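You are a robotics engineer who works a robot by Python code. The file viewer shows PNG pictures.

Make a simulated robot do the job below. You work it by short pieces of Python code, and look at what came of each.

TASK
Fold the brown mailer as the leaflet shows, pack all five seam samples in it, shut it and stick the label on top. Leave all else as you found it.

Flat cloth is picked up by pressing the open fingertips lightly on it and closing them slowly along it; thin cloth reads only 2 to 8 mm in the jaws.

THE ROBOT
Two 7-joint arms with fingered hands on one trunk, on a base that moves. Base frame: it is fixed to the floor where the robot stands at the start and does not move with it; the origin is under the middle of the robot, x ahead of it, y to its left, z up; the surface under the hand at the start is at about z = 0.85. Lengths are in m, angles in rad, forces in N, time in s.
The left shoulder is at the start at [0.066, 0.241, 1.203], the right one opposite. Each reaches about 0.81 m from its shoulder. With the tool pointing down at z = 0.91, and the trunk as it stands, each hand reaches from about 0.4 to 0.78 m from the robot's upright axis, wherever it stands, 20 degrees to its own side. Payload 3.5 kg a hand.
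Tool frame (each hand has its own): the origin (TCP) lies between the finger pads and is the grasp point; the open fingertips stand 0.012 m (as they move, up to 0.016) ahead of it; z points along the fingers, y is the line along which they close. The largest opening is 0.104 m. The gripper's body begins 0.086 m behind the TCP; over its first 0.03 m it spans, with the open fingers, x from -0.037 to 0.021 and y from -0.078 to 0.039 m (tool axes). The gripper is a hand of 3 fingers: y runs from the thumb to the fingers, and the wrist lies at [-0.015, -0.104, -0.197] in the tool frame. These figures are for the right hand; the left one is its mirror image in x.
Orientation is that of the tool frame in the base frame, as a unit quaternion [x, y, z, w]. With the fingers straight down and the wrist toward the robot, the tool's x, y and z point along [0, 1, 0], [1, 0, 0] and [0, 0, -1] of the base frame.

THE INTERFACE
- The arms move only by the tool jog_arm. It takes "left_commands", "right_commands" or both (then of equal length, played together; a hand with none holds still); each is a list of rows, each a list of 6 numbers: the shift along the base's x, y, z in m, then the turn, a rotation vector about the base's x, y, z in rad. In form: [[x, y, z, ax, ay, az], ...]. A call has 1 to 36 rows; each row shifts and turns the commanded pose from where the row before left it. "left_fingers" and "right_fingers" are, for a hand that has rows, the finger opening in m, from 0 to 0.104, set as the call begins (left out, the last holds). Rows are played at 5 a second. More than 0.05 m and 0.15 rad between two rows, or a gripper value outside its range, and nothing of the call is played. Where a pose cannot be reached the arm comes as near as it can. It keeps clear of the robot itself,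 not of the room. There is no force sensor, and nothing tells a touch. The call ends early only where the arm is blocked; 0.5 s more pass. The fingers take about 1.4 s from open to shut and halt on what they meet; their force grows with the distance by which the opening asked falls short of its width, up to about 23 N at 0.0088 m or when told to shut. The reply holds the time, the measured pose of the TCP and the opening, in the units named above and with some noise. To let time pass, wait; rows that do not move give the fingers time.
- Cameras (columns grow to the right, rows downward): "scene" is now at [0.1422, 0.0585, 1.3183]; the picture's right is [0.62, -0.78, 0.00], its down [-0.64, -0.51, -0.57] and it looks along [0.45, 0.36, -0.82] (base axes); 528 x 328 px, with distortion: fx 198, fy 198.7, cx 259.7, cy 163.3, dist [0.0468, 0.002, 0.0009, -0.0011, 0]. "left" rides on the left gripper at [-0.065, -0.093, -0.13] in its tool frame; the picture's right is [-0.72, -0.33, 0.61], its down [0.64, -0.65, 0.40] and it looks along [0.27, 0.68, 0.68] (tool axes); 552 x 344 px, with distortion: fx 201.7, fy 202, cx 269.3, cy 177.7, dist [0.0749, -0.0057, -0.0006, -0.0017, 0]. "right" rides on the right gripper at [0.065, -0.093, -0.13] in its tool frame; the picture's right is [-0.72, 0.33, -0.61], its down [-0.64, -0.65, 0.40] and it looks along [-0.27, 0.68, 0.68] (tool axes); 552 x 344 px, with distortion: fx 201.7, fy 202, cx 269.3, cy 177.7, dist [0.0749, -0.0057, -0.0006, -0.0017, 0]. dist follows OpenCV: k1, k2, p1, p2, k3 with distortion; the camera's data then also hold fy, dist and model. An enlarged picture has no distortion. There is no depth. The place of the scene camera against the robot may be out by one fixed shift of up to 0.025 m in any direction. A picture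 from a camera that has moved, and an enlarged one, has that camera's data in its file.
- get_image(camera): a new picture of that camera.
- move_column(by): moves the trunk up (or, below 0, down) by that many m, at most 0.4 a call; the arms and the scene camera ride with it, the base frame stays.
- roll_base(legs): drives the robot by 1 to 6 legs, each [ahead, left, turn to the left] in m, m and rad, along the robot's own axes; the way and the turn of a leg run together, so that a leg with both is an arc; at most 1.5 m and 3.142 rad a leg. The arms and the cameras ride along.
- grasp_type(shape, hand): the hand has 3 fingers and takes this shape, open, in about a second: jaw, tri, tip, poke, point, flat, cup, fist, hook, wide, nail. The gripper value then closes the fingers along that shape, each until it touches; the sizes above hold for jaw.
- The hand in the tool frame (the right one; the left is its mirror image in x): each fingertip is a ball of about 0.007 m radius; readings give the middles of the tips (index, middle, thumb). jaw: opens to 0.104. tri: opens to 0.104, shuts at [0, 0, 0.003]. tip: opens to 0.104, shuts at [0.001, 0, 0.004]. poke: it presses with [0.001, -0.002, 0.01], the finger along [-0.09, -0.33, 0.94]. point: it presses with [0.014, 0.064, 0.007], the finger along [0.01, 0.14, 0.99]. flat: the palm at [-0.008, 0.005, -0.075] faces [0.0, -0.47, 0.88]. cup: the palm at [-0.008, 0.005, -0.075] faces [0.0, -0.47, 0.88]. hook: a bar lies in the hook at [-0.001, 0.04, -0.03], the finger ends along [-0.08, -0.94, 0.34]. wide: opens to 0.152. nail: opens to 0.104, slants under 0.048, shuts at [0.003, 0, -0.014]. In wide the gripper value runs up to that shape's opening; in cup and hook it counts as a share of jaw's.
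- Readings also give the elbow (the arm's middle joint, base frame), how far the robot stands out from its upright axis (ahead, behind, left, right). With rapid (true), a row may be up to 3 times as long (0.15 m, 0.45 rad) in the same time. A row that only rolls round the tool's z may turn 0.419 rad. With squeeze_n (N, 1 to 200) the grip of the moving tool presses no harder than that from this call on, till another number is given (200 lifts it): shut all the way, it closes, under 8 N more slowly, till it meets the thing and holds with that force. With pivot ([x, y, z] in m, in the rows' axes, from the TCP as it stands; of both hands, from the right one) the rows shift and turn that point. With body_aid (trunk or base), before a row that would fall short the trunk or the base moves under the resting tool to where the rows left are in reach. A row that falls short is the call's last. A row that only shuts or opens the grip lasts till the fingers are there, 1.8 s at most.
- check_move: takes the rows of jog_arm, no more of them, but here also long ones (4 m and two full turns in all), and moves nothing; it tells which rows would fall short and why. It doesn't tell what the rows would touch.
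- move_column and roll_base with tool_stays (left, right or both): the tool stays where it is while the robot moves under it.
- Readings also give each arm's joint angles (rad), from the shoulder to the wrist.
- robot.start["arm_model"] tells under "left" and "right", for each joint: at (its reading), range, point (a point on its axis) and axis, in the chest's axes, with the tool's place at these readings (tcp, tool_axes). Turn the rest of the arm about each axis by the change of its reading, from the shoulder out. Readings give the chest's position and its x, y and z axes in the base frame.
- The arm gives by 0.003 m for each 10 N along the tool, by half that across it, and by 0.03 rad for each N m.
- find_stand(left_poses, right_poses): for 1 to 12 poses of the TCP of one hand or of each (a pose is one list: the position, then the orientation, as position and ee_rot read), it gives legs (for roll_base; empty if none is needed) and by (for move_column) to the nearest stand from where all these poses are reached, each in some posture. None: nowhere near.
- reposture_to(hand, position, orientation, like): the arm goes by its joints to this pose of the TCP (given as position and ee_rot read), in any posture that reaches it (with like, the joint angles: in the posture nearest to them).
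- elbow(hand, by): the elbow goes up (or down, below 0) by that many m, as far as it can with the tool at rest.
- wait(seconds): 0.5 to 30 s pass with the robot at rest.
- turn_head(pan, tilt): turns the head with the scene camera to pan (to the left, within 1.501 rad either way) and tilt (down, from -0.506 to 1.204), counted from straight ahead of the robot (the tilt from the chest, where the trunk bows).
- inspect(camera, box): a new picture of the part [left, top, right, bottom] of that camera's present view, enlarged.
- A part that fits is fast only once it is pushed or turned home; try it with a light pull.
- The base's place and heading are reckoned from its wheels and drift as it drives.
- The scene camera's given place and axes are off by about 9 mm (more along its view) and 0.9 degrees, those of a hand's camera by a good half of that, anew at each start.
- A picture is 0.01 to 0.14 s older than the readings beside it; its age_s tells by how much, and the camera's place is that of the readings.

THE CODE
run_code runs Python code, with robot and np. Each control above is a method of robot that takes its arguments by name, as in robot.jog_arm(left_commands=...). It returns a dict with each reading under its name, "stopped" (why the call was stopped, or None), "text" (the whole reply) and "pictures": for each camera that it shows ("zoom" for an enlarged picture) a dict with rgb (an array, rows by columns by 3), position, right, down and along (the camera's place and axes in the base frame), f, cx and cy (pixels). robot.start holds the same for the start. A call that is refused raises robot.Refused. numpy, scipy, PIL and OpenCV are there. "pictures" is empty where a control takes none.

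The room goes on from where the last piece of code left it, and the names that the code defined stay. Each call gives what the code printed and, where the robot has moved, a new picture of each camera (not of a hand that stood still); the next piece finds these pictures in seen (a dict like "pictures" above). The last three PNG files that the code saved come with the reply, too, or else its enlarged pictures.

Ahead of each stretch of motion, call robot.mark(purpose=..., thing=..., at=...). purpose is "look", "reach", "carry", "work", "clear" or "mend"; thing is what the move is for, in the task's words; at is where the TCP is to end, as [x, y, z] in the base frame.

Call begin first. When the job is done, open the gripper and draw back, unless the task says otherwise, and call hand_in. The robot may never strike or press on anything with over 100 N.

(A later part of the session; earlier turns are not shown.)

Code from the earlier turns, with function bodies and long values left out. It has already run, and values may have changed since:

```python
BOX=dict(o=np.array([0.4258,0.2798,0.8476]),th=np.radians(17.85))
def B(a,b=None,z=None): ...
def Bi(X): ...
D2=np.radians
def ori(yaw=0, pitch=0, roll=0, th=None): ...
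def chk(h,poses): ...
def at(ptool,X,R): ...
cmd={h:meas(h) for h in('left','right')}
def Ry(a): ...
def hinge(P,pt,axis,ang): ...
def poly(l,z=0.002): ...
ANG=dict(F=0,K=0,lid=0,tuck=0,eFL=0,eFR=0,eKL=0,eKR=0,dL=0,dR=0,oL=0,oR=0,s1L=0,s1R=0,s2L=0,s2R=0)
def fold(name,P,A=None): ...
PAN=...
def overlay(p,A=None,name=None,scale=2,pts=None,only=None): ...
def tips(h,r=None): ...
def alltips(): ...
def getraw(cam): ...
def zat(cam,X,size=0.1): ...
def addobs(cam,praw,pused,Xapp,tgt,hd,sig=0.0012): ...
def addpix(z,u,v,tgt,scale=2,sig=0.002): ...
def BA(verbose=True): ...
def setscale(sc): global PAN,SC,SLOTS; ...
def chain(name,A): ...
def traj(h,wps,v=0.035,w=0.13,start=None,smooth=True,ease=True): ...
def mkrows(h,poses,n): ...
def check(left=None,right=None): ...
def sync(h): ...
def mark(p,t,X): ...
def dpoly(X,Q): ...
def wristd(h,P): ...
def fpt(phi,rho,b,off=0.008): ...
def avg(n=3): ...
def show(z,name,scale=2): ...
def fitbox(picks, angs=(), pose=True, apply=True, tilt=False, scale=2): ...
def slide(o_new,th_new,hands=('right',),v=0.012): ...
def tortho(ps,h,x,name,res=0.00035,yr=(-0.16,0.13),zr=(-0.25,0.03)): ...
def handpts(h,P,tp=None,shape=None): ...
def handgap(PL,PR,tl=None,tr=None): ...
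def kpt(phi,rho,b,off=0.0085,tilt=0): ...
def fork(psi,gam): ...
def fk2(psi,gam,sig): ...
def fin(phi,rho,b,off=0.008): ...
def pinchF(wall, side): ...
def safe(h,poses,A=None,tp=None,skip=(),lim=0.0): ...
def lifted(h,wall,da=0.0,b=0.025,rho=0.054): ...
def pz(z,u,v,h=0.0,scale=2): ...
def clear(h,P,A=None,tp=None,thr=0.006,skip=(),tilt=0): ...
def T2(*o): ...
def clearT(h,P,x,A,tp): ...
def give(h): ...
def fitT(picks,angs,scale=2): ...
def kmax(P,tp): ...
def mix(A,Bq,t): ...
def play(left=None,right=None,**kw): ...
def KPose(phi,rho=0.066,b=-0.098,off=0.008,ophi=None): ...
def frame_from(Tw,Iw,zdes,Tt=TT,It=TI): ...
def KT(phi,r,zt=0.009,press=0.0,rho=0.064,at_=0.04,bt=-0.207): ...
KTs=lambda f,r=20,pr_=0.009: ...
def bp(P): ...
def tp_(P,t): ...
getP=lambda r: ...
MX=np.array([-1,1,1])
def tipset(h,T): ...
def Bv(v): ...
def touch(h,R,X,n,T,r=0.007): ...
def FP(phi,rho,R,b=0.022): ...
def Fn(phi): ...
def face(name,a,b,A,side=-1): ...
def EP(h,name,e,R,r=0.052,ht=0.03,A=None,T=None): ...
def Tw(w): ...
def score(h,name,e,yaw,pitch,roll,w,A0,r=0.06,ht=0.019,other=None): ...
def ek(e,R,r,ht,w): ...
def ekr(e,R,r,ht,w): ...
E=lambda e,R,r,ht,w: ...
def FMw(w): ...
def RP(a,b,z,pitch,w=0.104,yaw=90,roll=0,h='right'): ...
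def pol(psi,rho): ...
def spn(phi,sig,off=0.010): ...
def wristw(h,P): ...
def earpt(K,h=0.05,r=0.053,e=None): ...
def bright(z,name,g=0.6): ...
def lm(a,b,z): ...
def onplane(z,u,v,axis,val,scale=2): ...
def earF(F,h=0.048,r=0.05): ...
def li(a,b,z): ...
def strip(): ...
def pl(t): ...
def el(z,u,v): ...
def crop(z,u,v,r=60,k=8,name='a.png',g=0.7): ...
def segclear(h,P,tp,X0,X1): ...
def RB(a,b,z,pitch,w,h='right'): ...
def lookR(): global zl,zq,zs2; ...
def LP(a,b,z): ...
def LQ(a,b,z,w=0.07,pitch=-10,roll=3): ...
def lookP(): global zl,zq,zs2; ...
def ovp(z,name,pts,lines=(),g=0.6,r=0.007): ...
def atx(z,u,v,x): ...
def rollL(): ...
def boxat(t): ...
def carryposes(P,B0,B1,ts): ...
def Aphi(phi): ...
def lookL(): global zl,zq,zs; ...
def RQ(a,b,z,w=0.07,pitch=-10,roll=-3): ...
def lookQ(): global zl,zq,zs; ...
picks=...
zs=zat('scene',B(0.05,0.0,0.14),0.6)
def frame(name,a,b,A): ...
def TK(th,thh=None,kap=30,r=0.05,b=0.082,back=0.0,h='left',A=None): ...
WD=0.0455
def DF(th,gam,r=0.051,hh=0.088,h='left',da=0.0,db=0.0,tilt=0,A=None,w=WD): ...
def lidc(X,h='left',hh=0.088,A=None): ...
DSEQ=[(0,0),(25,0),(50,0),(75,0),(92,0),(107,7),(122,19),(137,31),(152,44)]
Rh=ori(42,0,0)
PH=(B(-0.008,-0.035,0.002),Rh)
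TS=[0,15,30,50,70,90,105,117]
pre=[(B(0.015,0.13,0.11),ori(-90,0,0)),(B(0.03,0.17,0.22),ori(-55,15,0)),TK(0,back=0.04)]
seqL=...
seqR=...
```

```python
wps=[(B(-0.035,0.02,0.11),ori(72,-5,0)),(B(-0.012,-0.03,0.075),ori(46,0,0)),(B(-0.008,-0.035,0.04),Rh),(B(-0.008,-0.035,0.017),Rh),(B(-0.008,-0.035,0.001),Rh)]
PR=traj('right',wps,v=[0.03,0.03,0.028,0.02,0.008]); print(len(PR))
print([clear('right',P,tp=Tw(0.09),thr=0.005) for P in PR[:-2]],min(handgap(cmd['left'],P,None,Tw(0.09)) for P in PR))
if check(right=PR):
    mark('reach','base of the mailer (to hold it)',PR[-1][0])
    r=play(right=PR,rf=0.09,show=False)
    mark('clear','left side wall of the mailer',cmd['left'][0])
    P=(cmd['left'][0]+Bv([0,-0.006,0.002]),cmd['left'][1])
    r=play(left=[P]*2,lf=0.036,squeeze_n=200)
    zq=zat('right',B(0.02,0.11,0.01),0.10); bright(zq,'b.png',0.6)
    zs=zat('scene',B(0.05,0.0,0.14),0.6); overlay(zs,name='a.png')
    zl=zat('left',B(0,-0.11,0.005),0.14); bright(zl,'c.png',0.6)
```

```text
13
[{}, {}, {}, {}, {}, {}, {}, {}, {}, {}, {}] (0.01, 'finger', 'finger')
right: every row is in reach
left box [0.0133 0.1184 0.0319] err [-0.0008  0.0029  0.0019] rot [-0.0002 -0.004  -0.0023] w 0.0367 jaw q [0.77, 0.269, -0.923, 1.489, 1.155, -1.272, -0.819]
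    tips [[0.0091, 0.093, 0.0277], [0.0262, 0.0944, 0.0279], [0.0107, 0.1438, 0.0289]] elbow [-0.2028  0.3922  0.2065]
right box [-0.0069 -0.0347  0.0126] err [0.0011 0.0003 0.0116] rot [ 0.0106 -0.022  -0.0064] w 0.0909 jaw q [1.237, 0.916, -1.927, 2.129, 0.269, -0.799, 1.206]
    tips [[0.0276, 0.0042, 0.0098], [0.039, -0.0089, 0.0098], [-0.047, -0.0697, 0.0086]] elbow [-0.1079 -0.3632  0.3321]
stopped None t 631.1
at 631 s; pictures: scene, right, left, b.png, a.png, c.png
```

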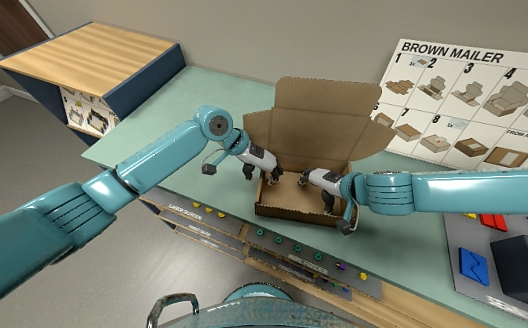

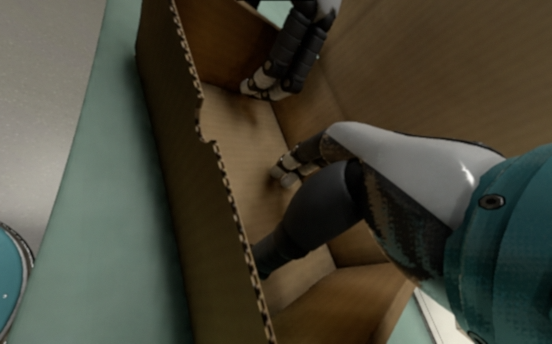

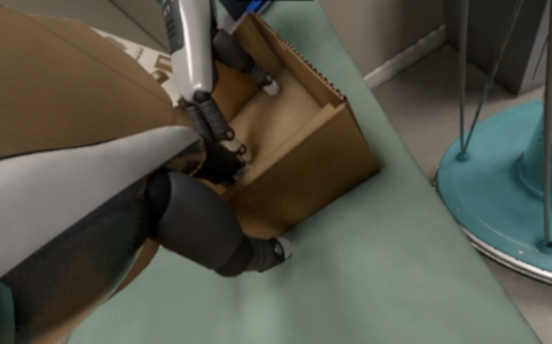

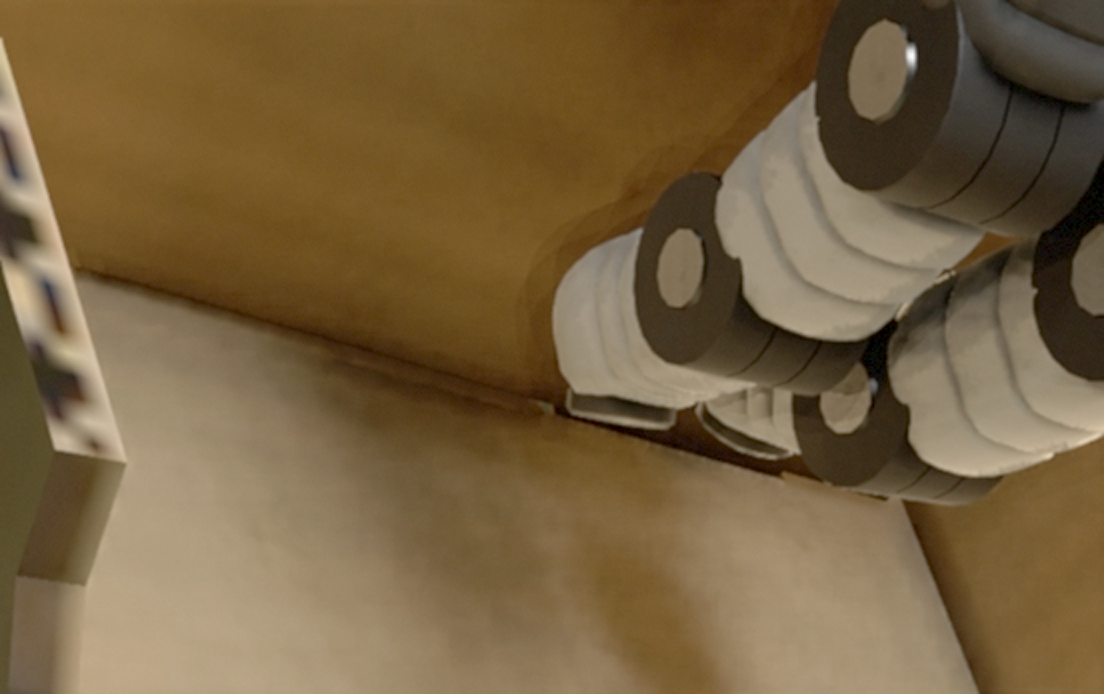

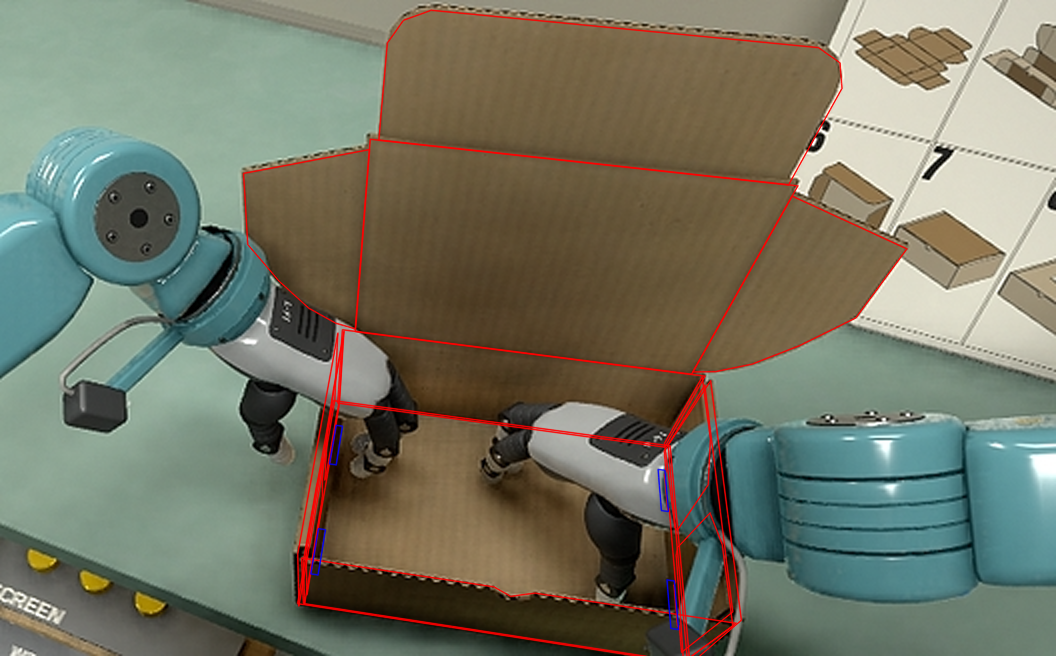

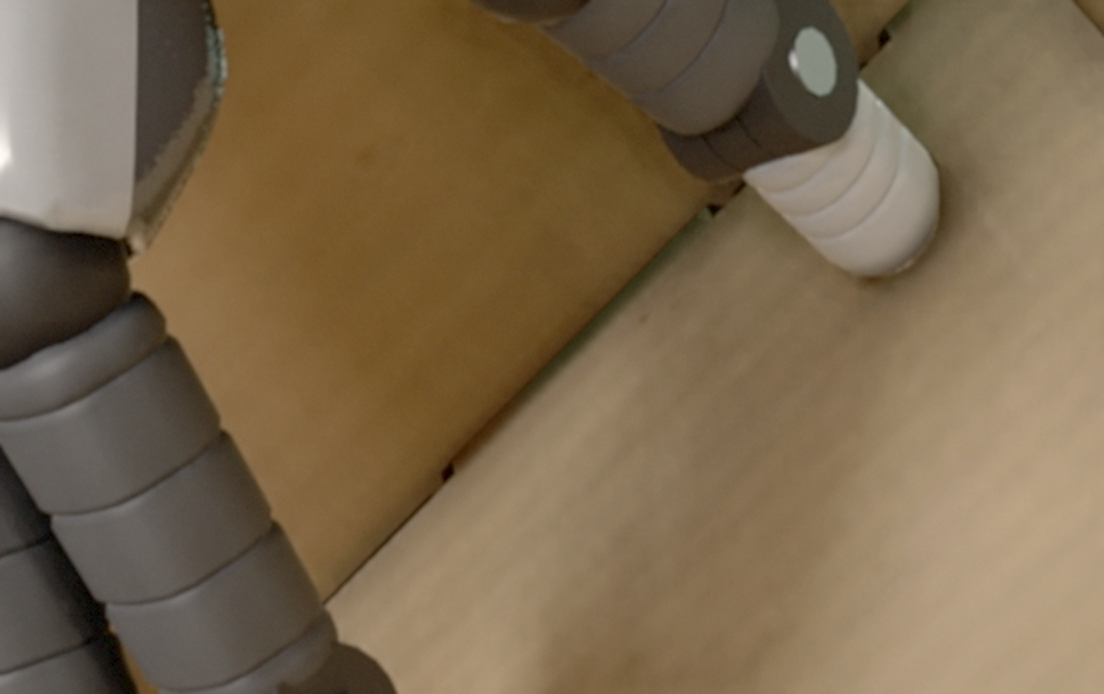

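```python
ANG['lid']=1.5
wps=[(B(0.014,0.118,0.07),ori(-90,0,0)),(B(0.016,0.125,0.115),ori(-86,3,0)),(B(0.045,0.155,0.23),mix((0*B(0,0,0),ori(-86,3,0)),(0*B(0,0,0),TK(0)[1]),0.65)[1]),TK(0,back=0.05),TK(0,back=0.02),TK(0)]
PL=traj('left',wps,v=[0.025,0.03,0.04,0.035,0.02,0.012]); print(len(PL),check(left=PL))
tp=Tw(0.036)*MX
def tipclear(h,P,tp,A=None,thr=0.006):
    out={}
    for i,X in enumerate((P[1]@tp.T).T+P[0]):
        for k,v in PAN.items():
            d=dpoly(Bi(X),fold(k,v,A))-0.008
            if d<thr: out['tip%d/%s'%(i,k)]=round(float(d),3)
    return out
for P in PL: print(Bi(P[0]).round(3),clear('left',P,tp=tp,thr=0.008),tipclear('left',P,tp,thr=0.008))
```

```text
left: every row is in reach
21 True
[0.014 0.116 0.041] {} {}
[0.014 0.118 0.066] {} {}
[0.015 0.121 0.096] {} {}
[0.016 0.126 0.12 ] {} {}
[0.018 0.131 0.138] {} {}
[0.021 0.136 0.153] {} {}
[0.024 0.14  0.166] {} {}
[0.027 0.145 0.177] {} {}
[0.03  0.149 0.188] {} {}
[0.034 0.152 0.199] {} {}
[0.039 0.154 0.211] {} {}
[0.043 0.155 0.223] {} {}
[0.048 0.154 0.238] {} {}
[0.058 0.151 0.257] {} {}
[0.07  0.145 0.277] {} {}
[0.081 0.138 0.293] {} {}
[0.09  0.13  0.302] {} {}
[0.092 0.116 0.296] {} {}
[0.092 0.099 0.286] {} {}
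[0.093 0.088 0.28 ] {} {}
[0.093 0.085 0.277] {} {}
at 631 s; pictures: scene
```

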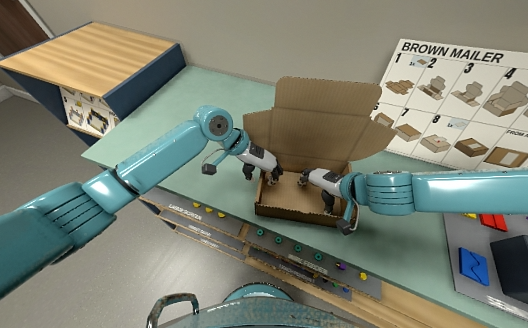

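```python
mark('reach','tuck flap of the lid',PL[-1][0])
r=play(left=PL)
X0=frame('tuck',0.35,0.085,{})[0]
zs=zat('scene',X0,0.15); overlay(zs,name='a.png',pts=tips('left'))
zl=zat('left',X0,0.15); overlay(zl,name='b.png',pts=tips('left'))
```

```text
left box [0.0928 0.0869 0.2772] err [-0.0002  0.0023 -0.0002] rot [-0.0022 -0.0028 -0.0018] w 0.0364 jaw q [0.681, 0.213, -0.511, 1.894, 0.845, -1.073, 0.965]
    tips [[0.1174, 0.0801, 0.2828], [0.1188, 0.0888, 0.268], [0.0675, 0.0841, 0.2739]] elbow [-0.2173  0.378   0.1928]
right box [-0.0061 -0.0331  0.0113] err [0.0019 0.0019 0.0103] rot [ 0.0085 -0.0094  0.0043] w 0.0923 jaw q [1.246, 0.908, -1.93, 2.119, 0.291, -0.791, 1.196]
    tips [[0.0268, 0.0044, 0.0065], [0.0434, -0.0026, 0.0086], [-0.0448, -0.0684, 0.0078]] elbow [-0.1075 -0.36    0.3331]
stopped None t 636.6
at 637 s; pictures: scene, left, a.png, b.png
```

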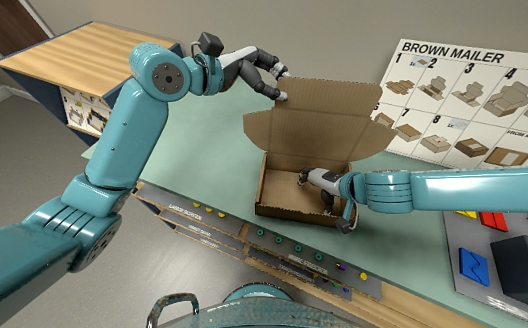

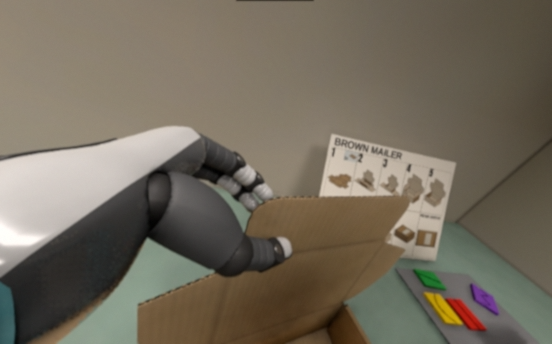

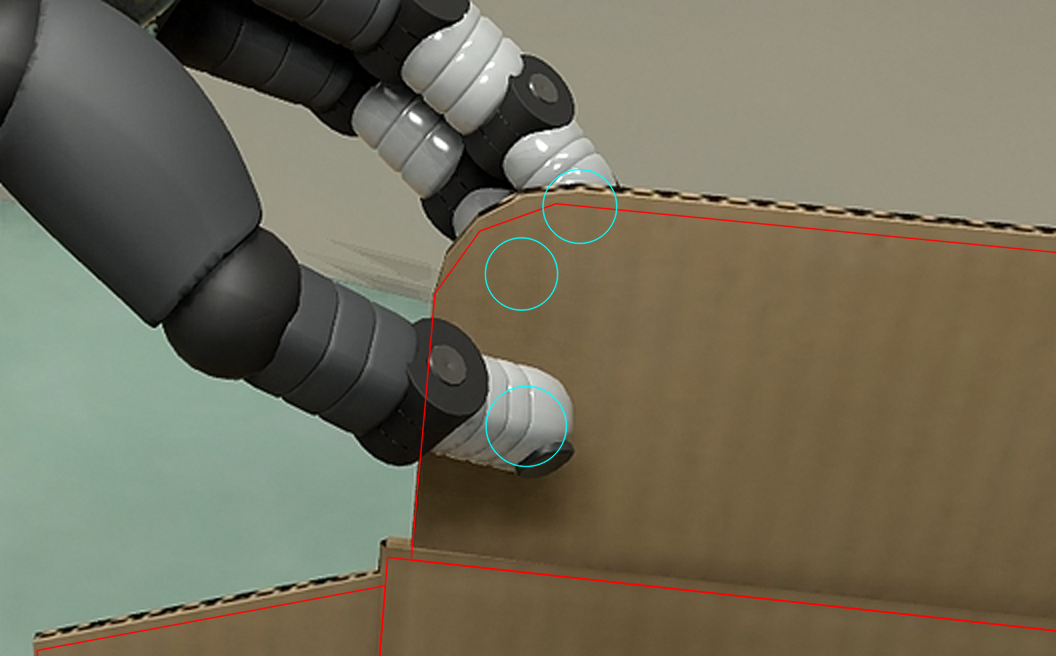

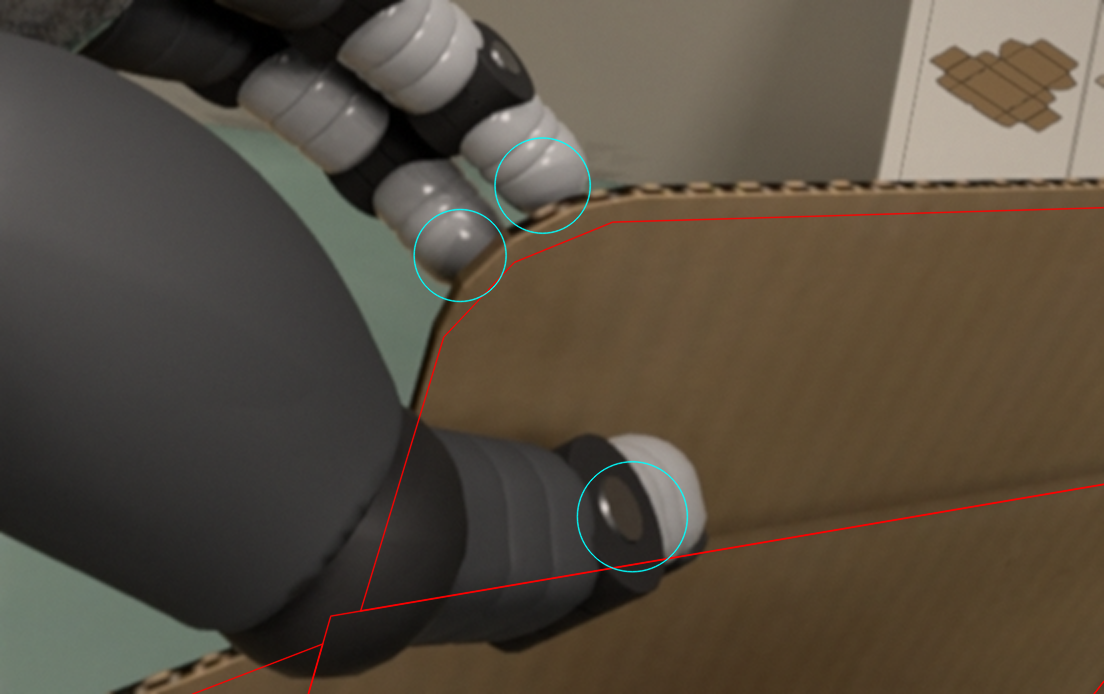

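```python
fitbox([(zs,555,189,'tuck',378,85),(zl,615,192,'tuck',378,85),(zs,386,541,'lid',305.5,108),(zs,35,636,'dL',274,177)],angs=('lid',),pose=False)
wps=[TK(th) for th in [0,15,30,50,70,90,105,116]]
PL=traj('left',wps,v=0.012,w=0.11); print(len(PL),check(left=PL))
mark('work','tuck flap of the lid: fold it',PL[-1][0])
r=play(left=[wps[0]]*2,lf=0.0,squeeze_n=200,show=False)
r=play(left=PL[1:])
zs=zat('scene',B(0.05,0.0,0.14),0.55); overlay(zs,name='a.png',A=dict(tuck=116))
zl=zat('left',B(0.06,0.08,0.2),0.2); overlay(zl,name='b.png',A=dict(tuck=116))
zq=zat('right',B(0.06,0.08,0.15),0.35); overlay(zq,name='c.png',A=dict(tuck=116))
```

```text
move [0.2272] turn None  {'lid': 0.2} res mm [0.5 2.4 1.1 1.4]
left: every row is in reach
17 True
left box [0.0432 0.0857 0.2148] err [-0.0027  0.0011  0.0076] rot [-0.0064 -0.0166 -0.0012] w 0.0001 jaw q [0.7, 0.41, -1.216, 1.33, 0.405, 1.061, 0.307]
    tips [[0.0363, 0.0773, 0.2208], [0.0575, 0.0884, 0.226], [0.0429, 0.0829, 0.2104]] elbow [-0.2331  0.4221  0.1975]
right box [-0.006  -0.0332  0.0112] err [0.002  0.0018 0.0102] rot [ 0.0058 -0.0101  0.0024] w 0.091 jaw q [1.246, 0.906, -1.93, 2.119, 0.293, -0.794, 1.196]
    tips [[0.0273, 0.0042, 0.0077], [0.0435, -0.0029, 0.0085], [-0.0448, -0.0685, 0.0078]] elbow [-0.1053 -0.3623  0.3367]
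stopped None t 641.5
at 642 s; pictures: scene, left, a.png, b.png, c.png
```

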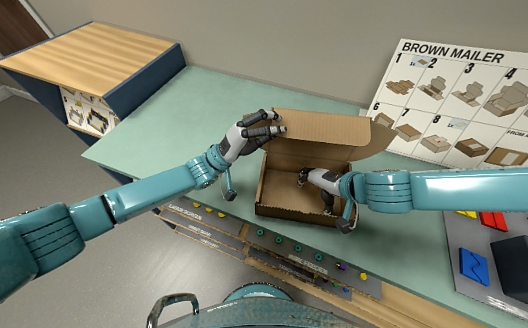

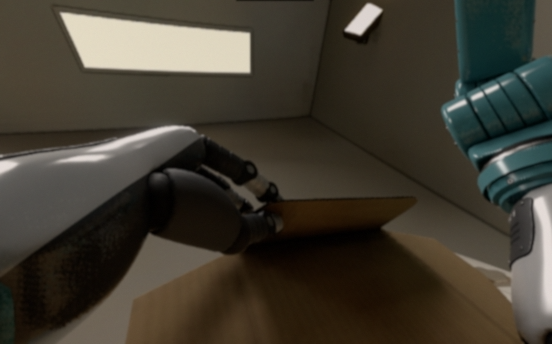

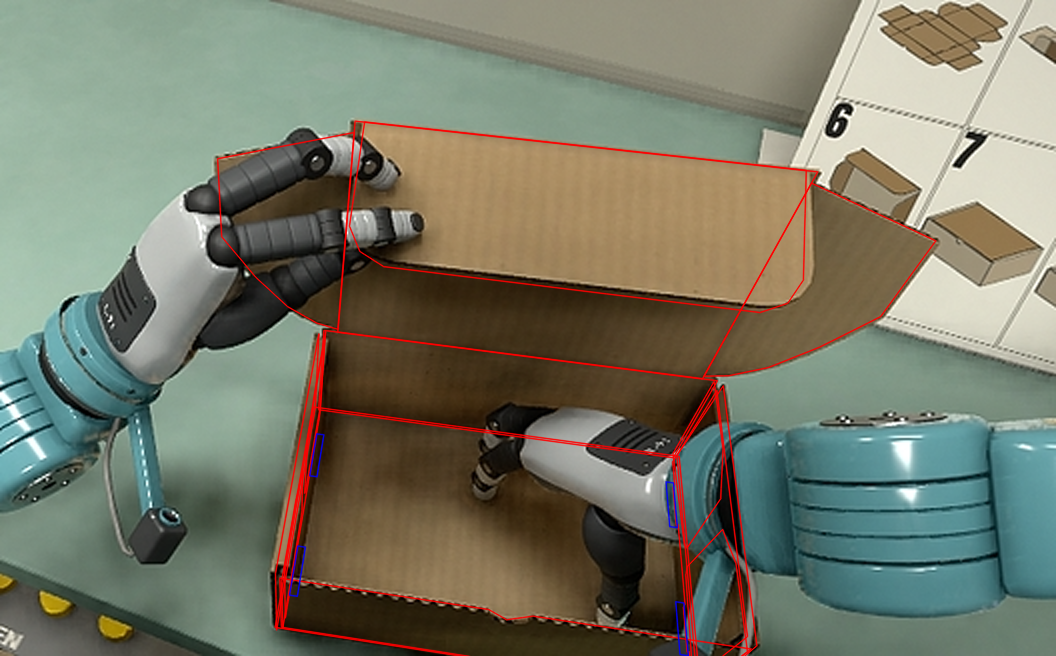

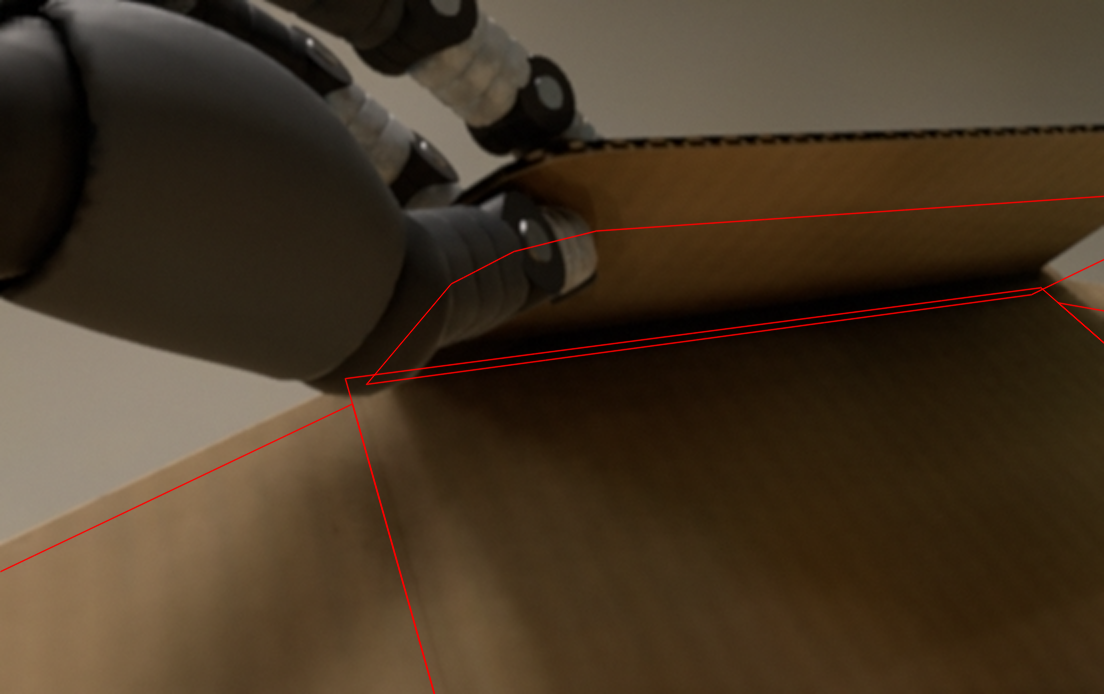

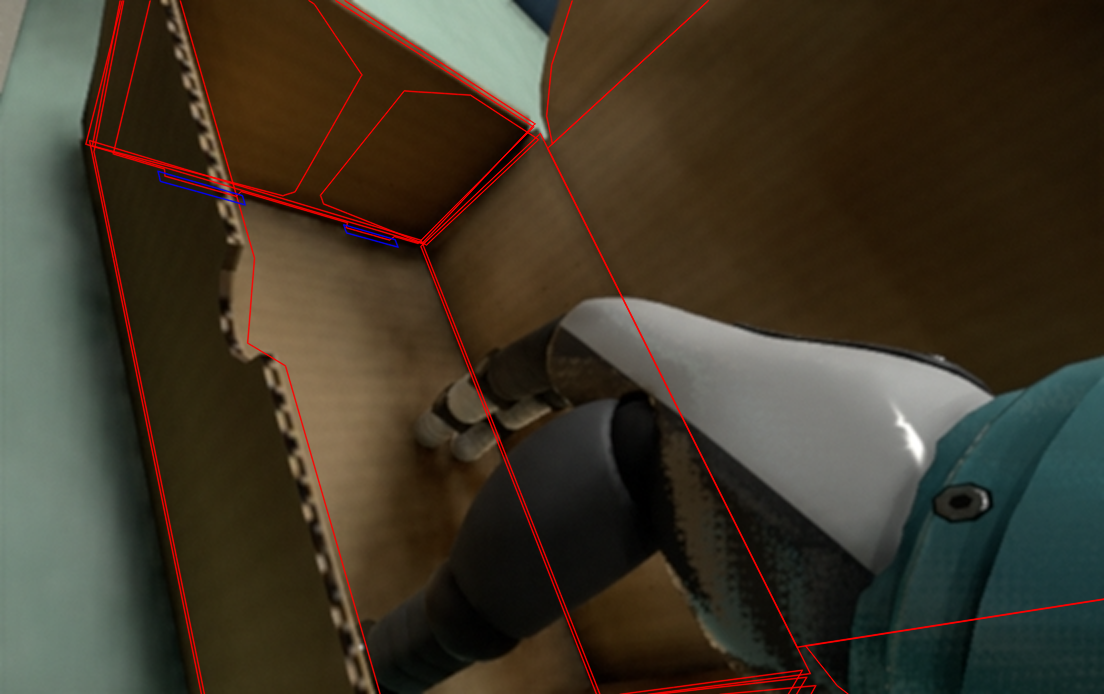

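```python
wps=[TK(129,thh=103)]
print(clear('left',wps[0],A=dict(tuck=120),thr=0.02), Bi(wristw('left',wps[0])))
PL=traj('left',wps,v=0.005)
if check(left=PL):
    r=play(left=PL)
    zs=zat('scene',B(0.05,0.0,0.14),0.55); overlay(zs,name='a.png',A=dict(tuck=120))
    zl=zat('left',B(0.06,0.08,0.2),0.2); overlay(zl,name='b.png',A=dict(tuck=120))
```

```text
{'thumb/tuck': 0.004, 'finger/tuck': -0.002} [-0.0175  0.2627  0.0814]
left: every row is in reach
left box [0.0485 0.0877 0.2062] err [-0.0028  0.0031  0.009 ] rot [-0.01   -0.0176  0.0013] w 0.0001 jaw q [0.716, 0.365, -1.225, 1.22, 0.377, 1.148, 0.312]
    tips [[0.0463, 0.0828, 0.2123], [0.0589, 0.0879, 0.2179], [0.0482, 0.0844, 0.2013]] elbow [-0.2283  0.4113  0.1955]
right box [-0.0061 -0.0332  0.0112] err [0.0019 0.0018 0.0102] rot [ 0.0058 -0.0101  0.0024] w 0.091 jaw q [1.246, 0.906, -1.93, 2.119, 0.293, -0.794, 1.196]
    tips [[0.0272, 0.0042, 0.0077], [0.0434, -0.0028, 0.0085], [-0.0449, -0.0684, 0.0078]] elbow [-0.1053 -0.3623  0.3367]
stopped None t 643.0
at 643 s; pictures: scene, left, a.png, b.png
```

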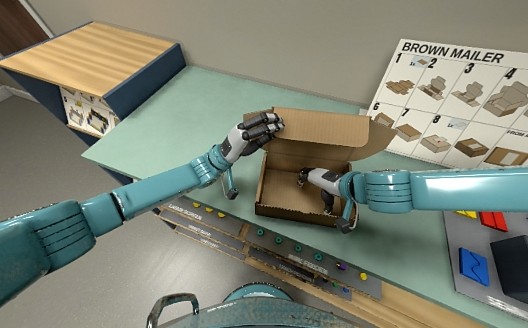

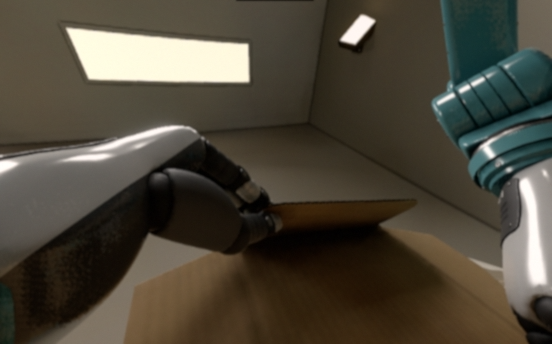

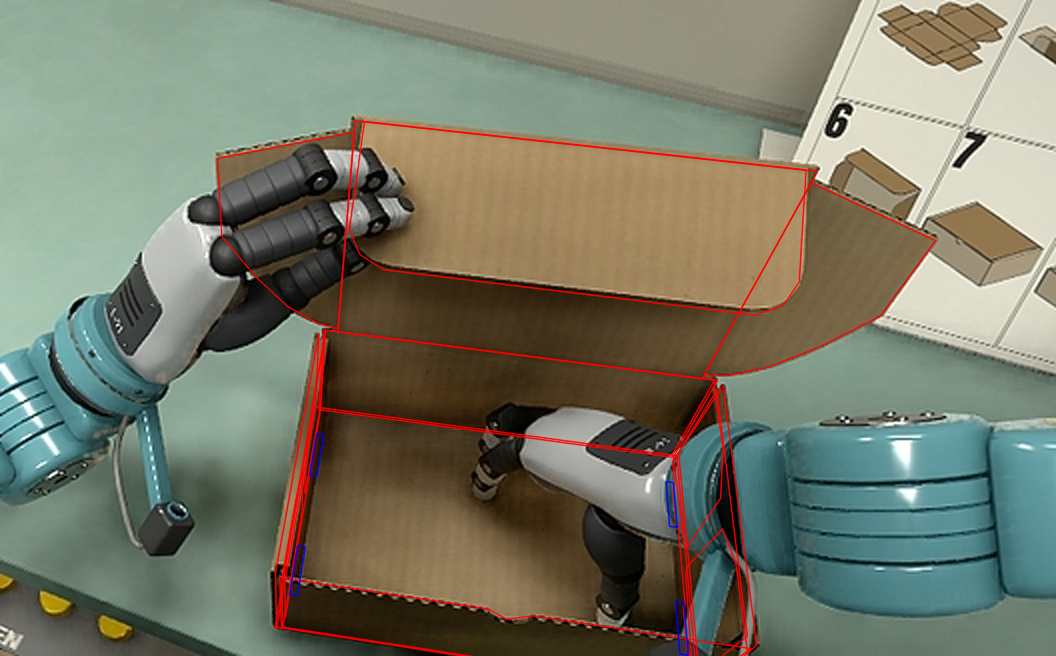

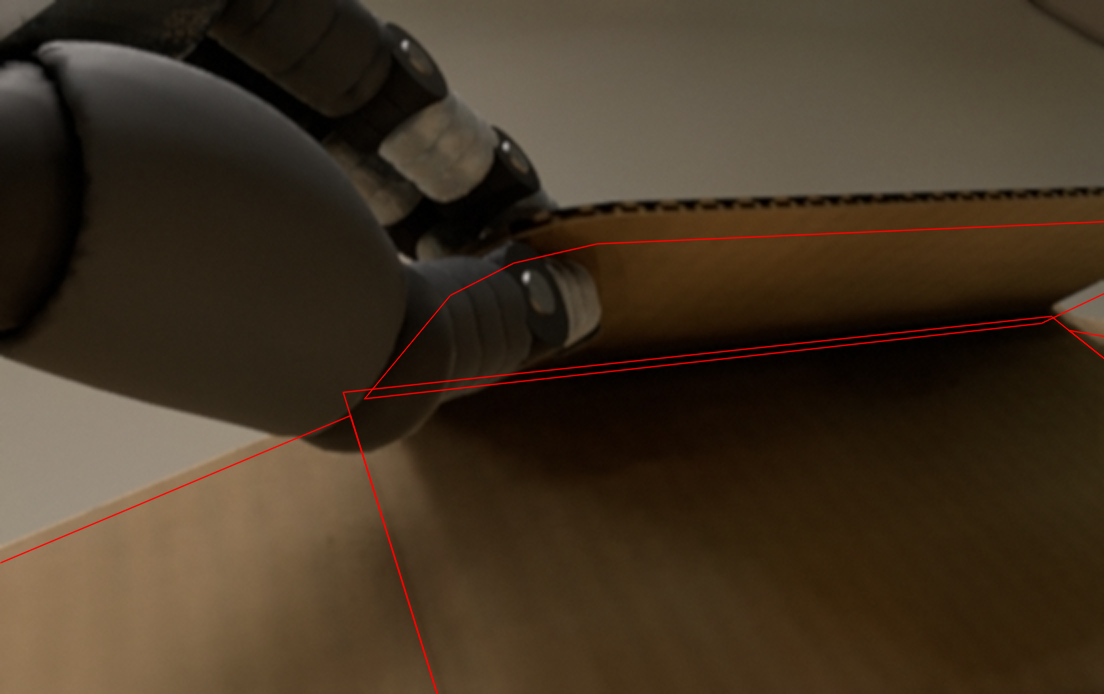

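```python
P1=traj('left',[TK(105),TK(80),TK(55)],v=0.02,w=0.14)
wps=[TK(52,back=0.045),DF(0,0,hh=0.165,da=0.012,db=0.022,tilt=12),DF(0,0,hh=0.11,da=0.02,db=0.014),DF(0,0,da=0.016,db=0.006)]
P2=[P1[-1]]+traj('left',wps,v=0.028,start=P1[-1]); print(len(P1),len(P2),check(left=P1+P2))
tp=Tw(WD)*MX
for P in P2: print(Bi(P[0]).round(3),clear('left',P,A=dict(tuck=48),tp=tp,thr=0.006),tipclear('left',P,tp,A=dict(tuck=48)))
```

```text
left: every row is in reach
8 14 True
[0.054 0.085 0.258] {} {}
[0.048 0.098 0.266] {} {}
[0.04  0.121 0.276] {} {}
[0.045 0.135 0.276] {} {}
[0.058 0.148 0.274] {} {}
[0.075 0.159 0.271] {} {}
[0.095 0.168 0.266] {} {}
[0.114 0.175 0.26 ] {} {}
[0.131 0.18  0.253] {} {}
[0.142 0.182 0.244] {} {}
[0.147 0.181 0.231] {} {}
[0.149 0.178 0.201] {} {}
[0.147 0.171 0.174] {} {}
[0.143 0.166 0.162] {} {}
at 643 s; pictures: scene
```

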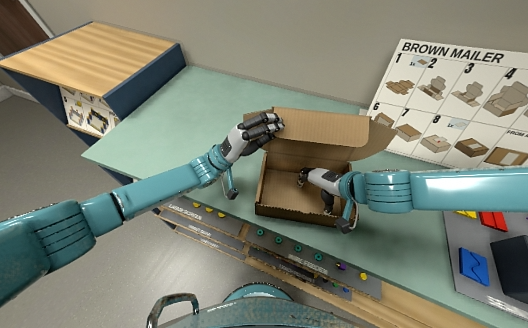

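```python
mark('clear','tuck flap of the lid',P1[-1][0])
r=play(left=P1,show=False)
mark('reach','left dust flap of the lid',P2[-1][0])
r=play(left=P2,lf=WD)
zs=zat('scene',B(0.05,0.0,0.14),0.6); overlay(zs,name='a.png',A=dict(tuck=48),pts=tips('left'))
zl=zat('left',B(0.08,0.1,0.18),0.3); overlay(zl,name='b.png',A=dict(tuck=48))
```

```text
left box [0.1423 0.1681 0.1628] err [-0.0011  0.0018  0.0012] rot [-0.0008 -0.0075 -0.0008] w 0.0429 jaw q [0.599, 0.279, -0.473, 1.19, 1.963, -0.768, 0.099]
    tips [[0.1731, 0.1639, 0.1666], [0.1719, 0.1639, 0.1497], [0.1112, 0.165, 0.1658]] elbow [-0.2378  0.3958  0.1796]
right box [-0.0059 -0.0333  0.0112] err [0.0021 0.0017 0.0102] rot [ 0.0068 -0.0084  0.0024] w 0.0912 jaw q [1.248, 0.908, -1.93, 2.122, 0.293, -0.794, 1.194]
    tips [[0.0274, 0.0042, 0.0076], [0.0436, -0.0029, 0.0084], [-0.0447, -0.0685, 0.0078]] elbow [-0.1058 -0.3647  0.3328]
stopped None t 649.8
at 650 s; pictures: scene, left, a.png, b.png
```

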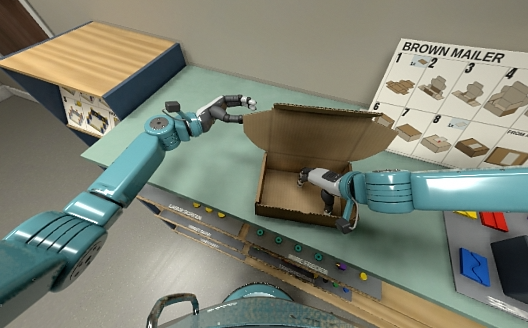

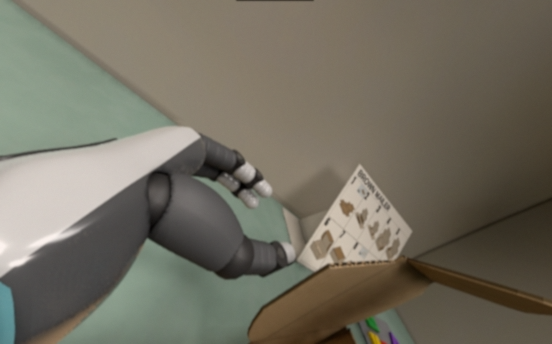

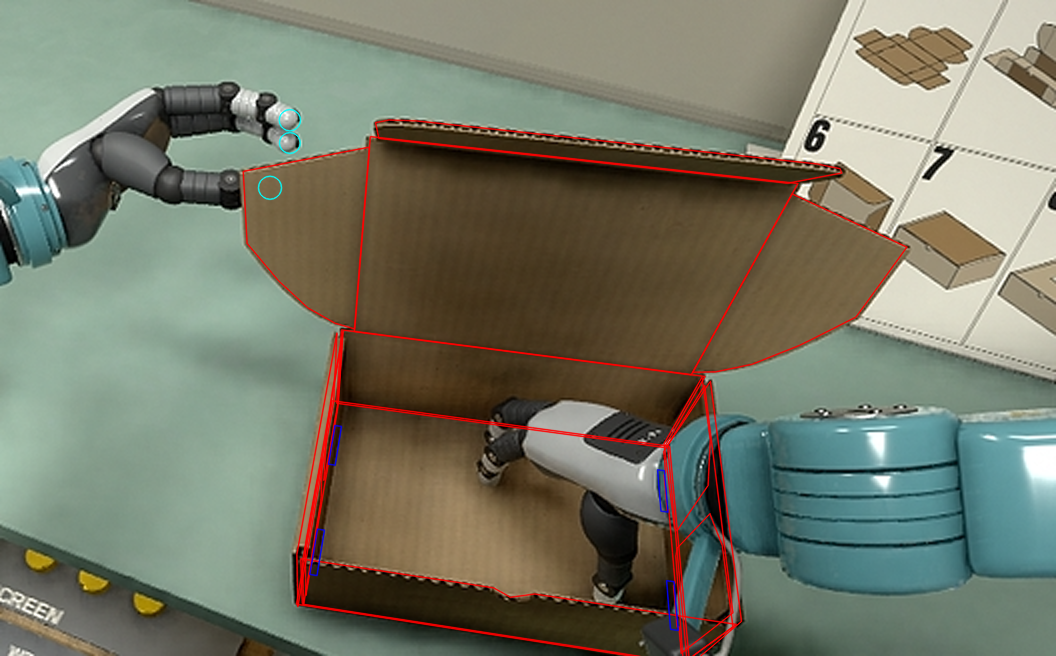

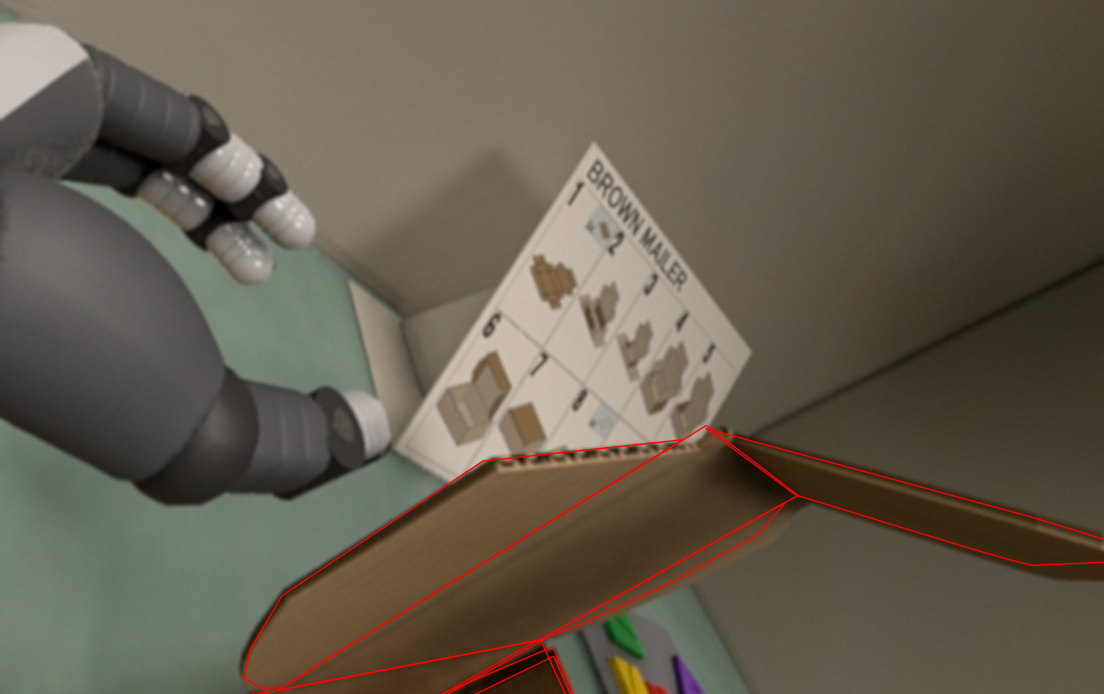

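```python
ANG['tuck']=49; ANG['lid']=0.8
DSEQ=[(0,0),(25,0),(50,0),(75,0),(92,0),(107,6),(122,18),(137,31),(152,43)]
wps=[DF(*q) for q in DSEQ]
PL=traj('left',wps,v=0.015,w=0.11); print(len(PL))
if check(left=PL):
    mark('work','left dust flap of the lid: fold it in',PL[-1][0])
    r=play(left=PL)
    print(lidc(tips('left')))
    zs=zat('scene',B(0.05,0.06,0.15),0.35); overlay(zs,name='a.png',A=dict(dL=150),pts=tips('left'))
    zl=zat('left',B(0.07,0.08,0.17),0.2); overlay(zl,name='b.png',A=dict(dL=150))
```

```text
15
left: every row is in reach
left box [0.074  0.0946 0.1703] err [-0.0038  0.0066  0.0039] rot [ 0.0026  0.0123 -0.0349] w 0.0463 jaw q [0.686, 0.442, -1.391, 1.897, 2.342, 1.016, -0.047]
    tips [[0.1002, 0.1114, 0.1743], [0.0988, 0.1114, 0.1573], [0.0524, 0.072, 0.1722]] elbow [-0.2468  0.4302  0.1916]
right box [-0.0043 -0.036   0.0117] err [ 0.0037 -0.001   0.0107] rot [ 0.0051 -0.0235 -0.0064] w 0.0893 jaw q [1.236, 0.916, -1.927, 2.124, 0.267, -0.798, 1.204]
    tips [[0.0294, 0.002, 0.0072], [0.041, -0.0136, 0.0099], [-0.0444, -0.0753, 0.0087]] elbow [-0.1072 -0.3637  0.3319]
stopped None t 653.7
[[ 0.0112  0.0046  0.0093]
 [ 0.0109  0.0046 -0.0077]
 [-0.0364 -0.0348  0.0041]]
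at 654 s; pictures: scene, left, a.png, b.png
```

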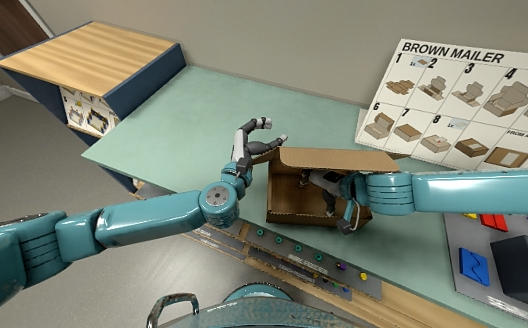

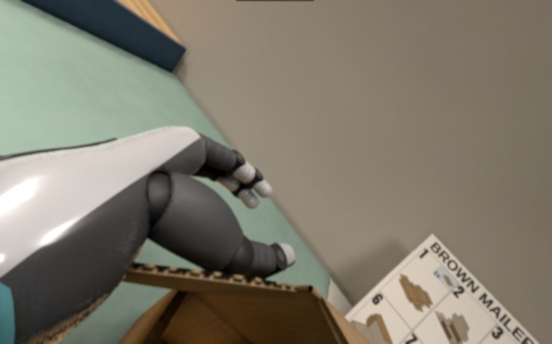

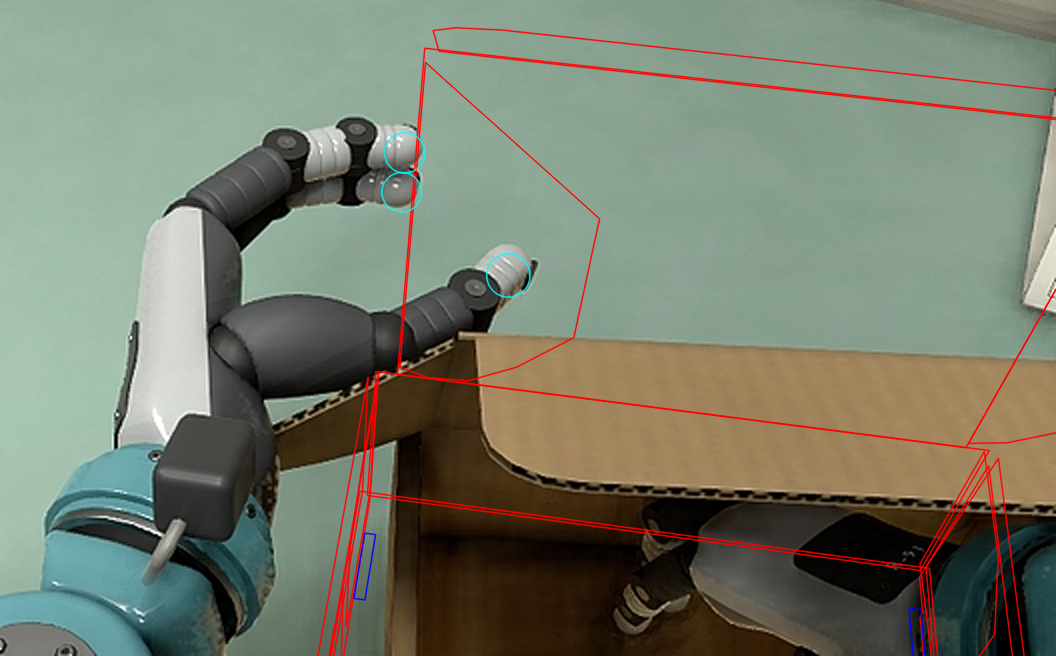

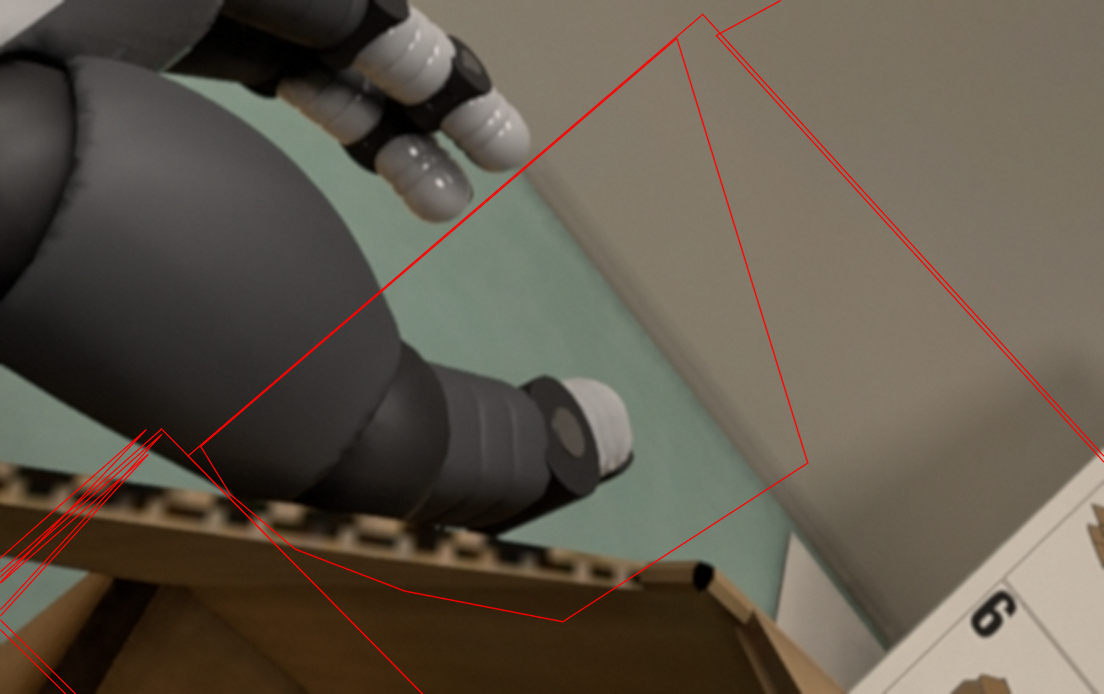

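```python
zs=zat('scene',B(0.0,0.0,0.10),0.5); show(zs,'a.png')
zq=zat('right',B(0.03,0.11,0.10),0.3); bright(zq,'b.png',0.5)
```

```text
at 654 s; pictures: a.png, b.png
```

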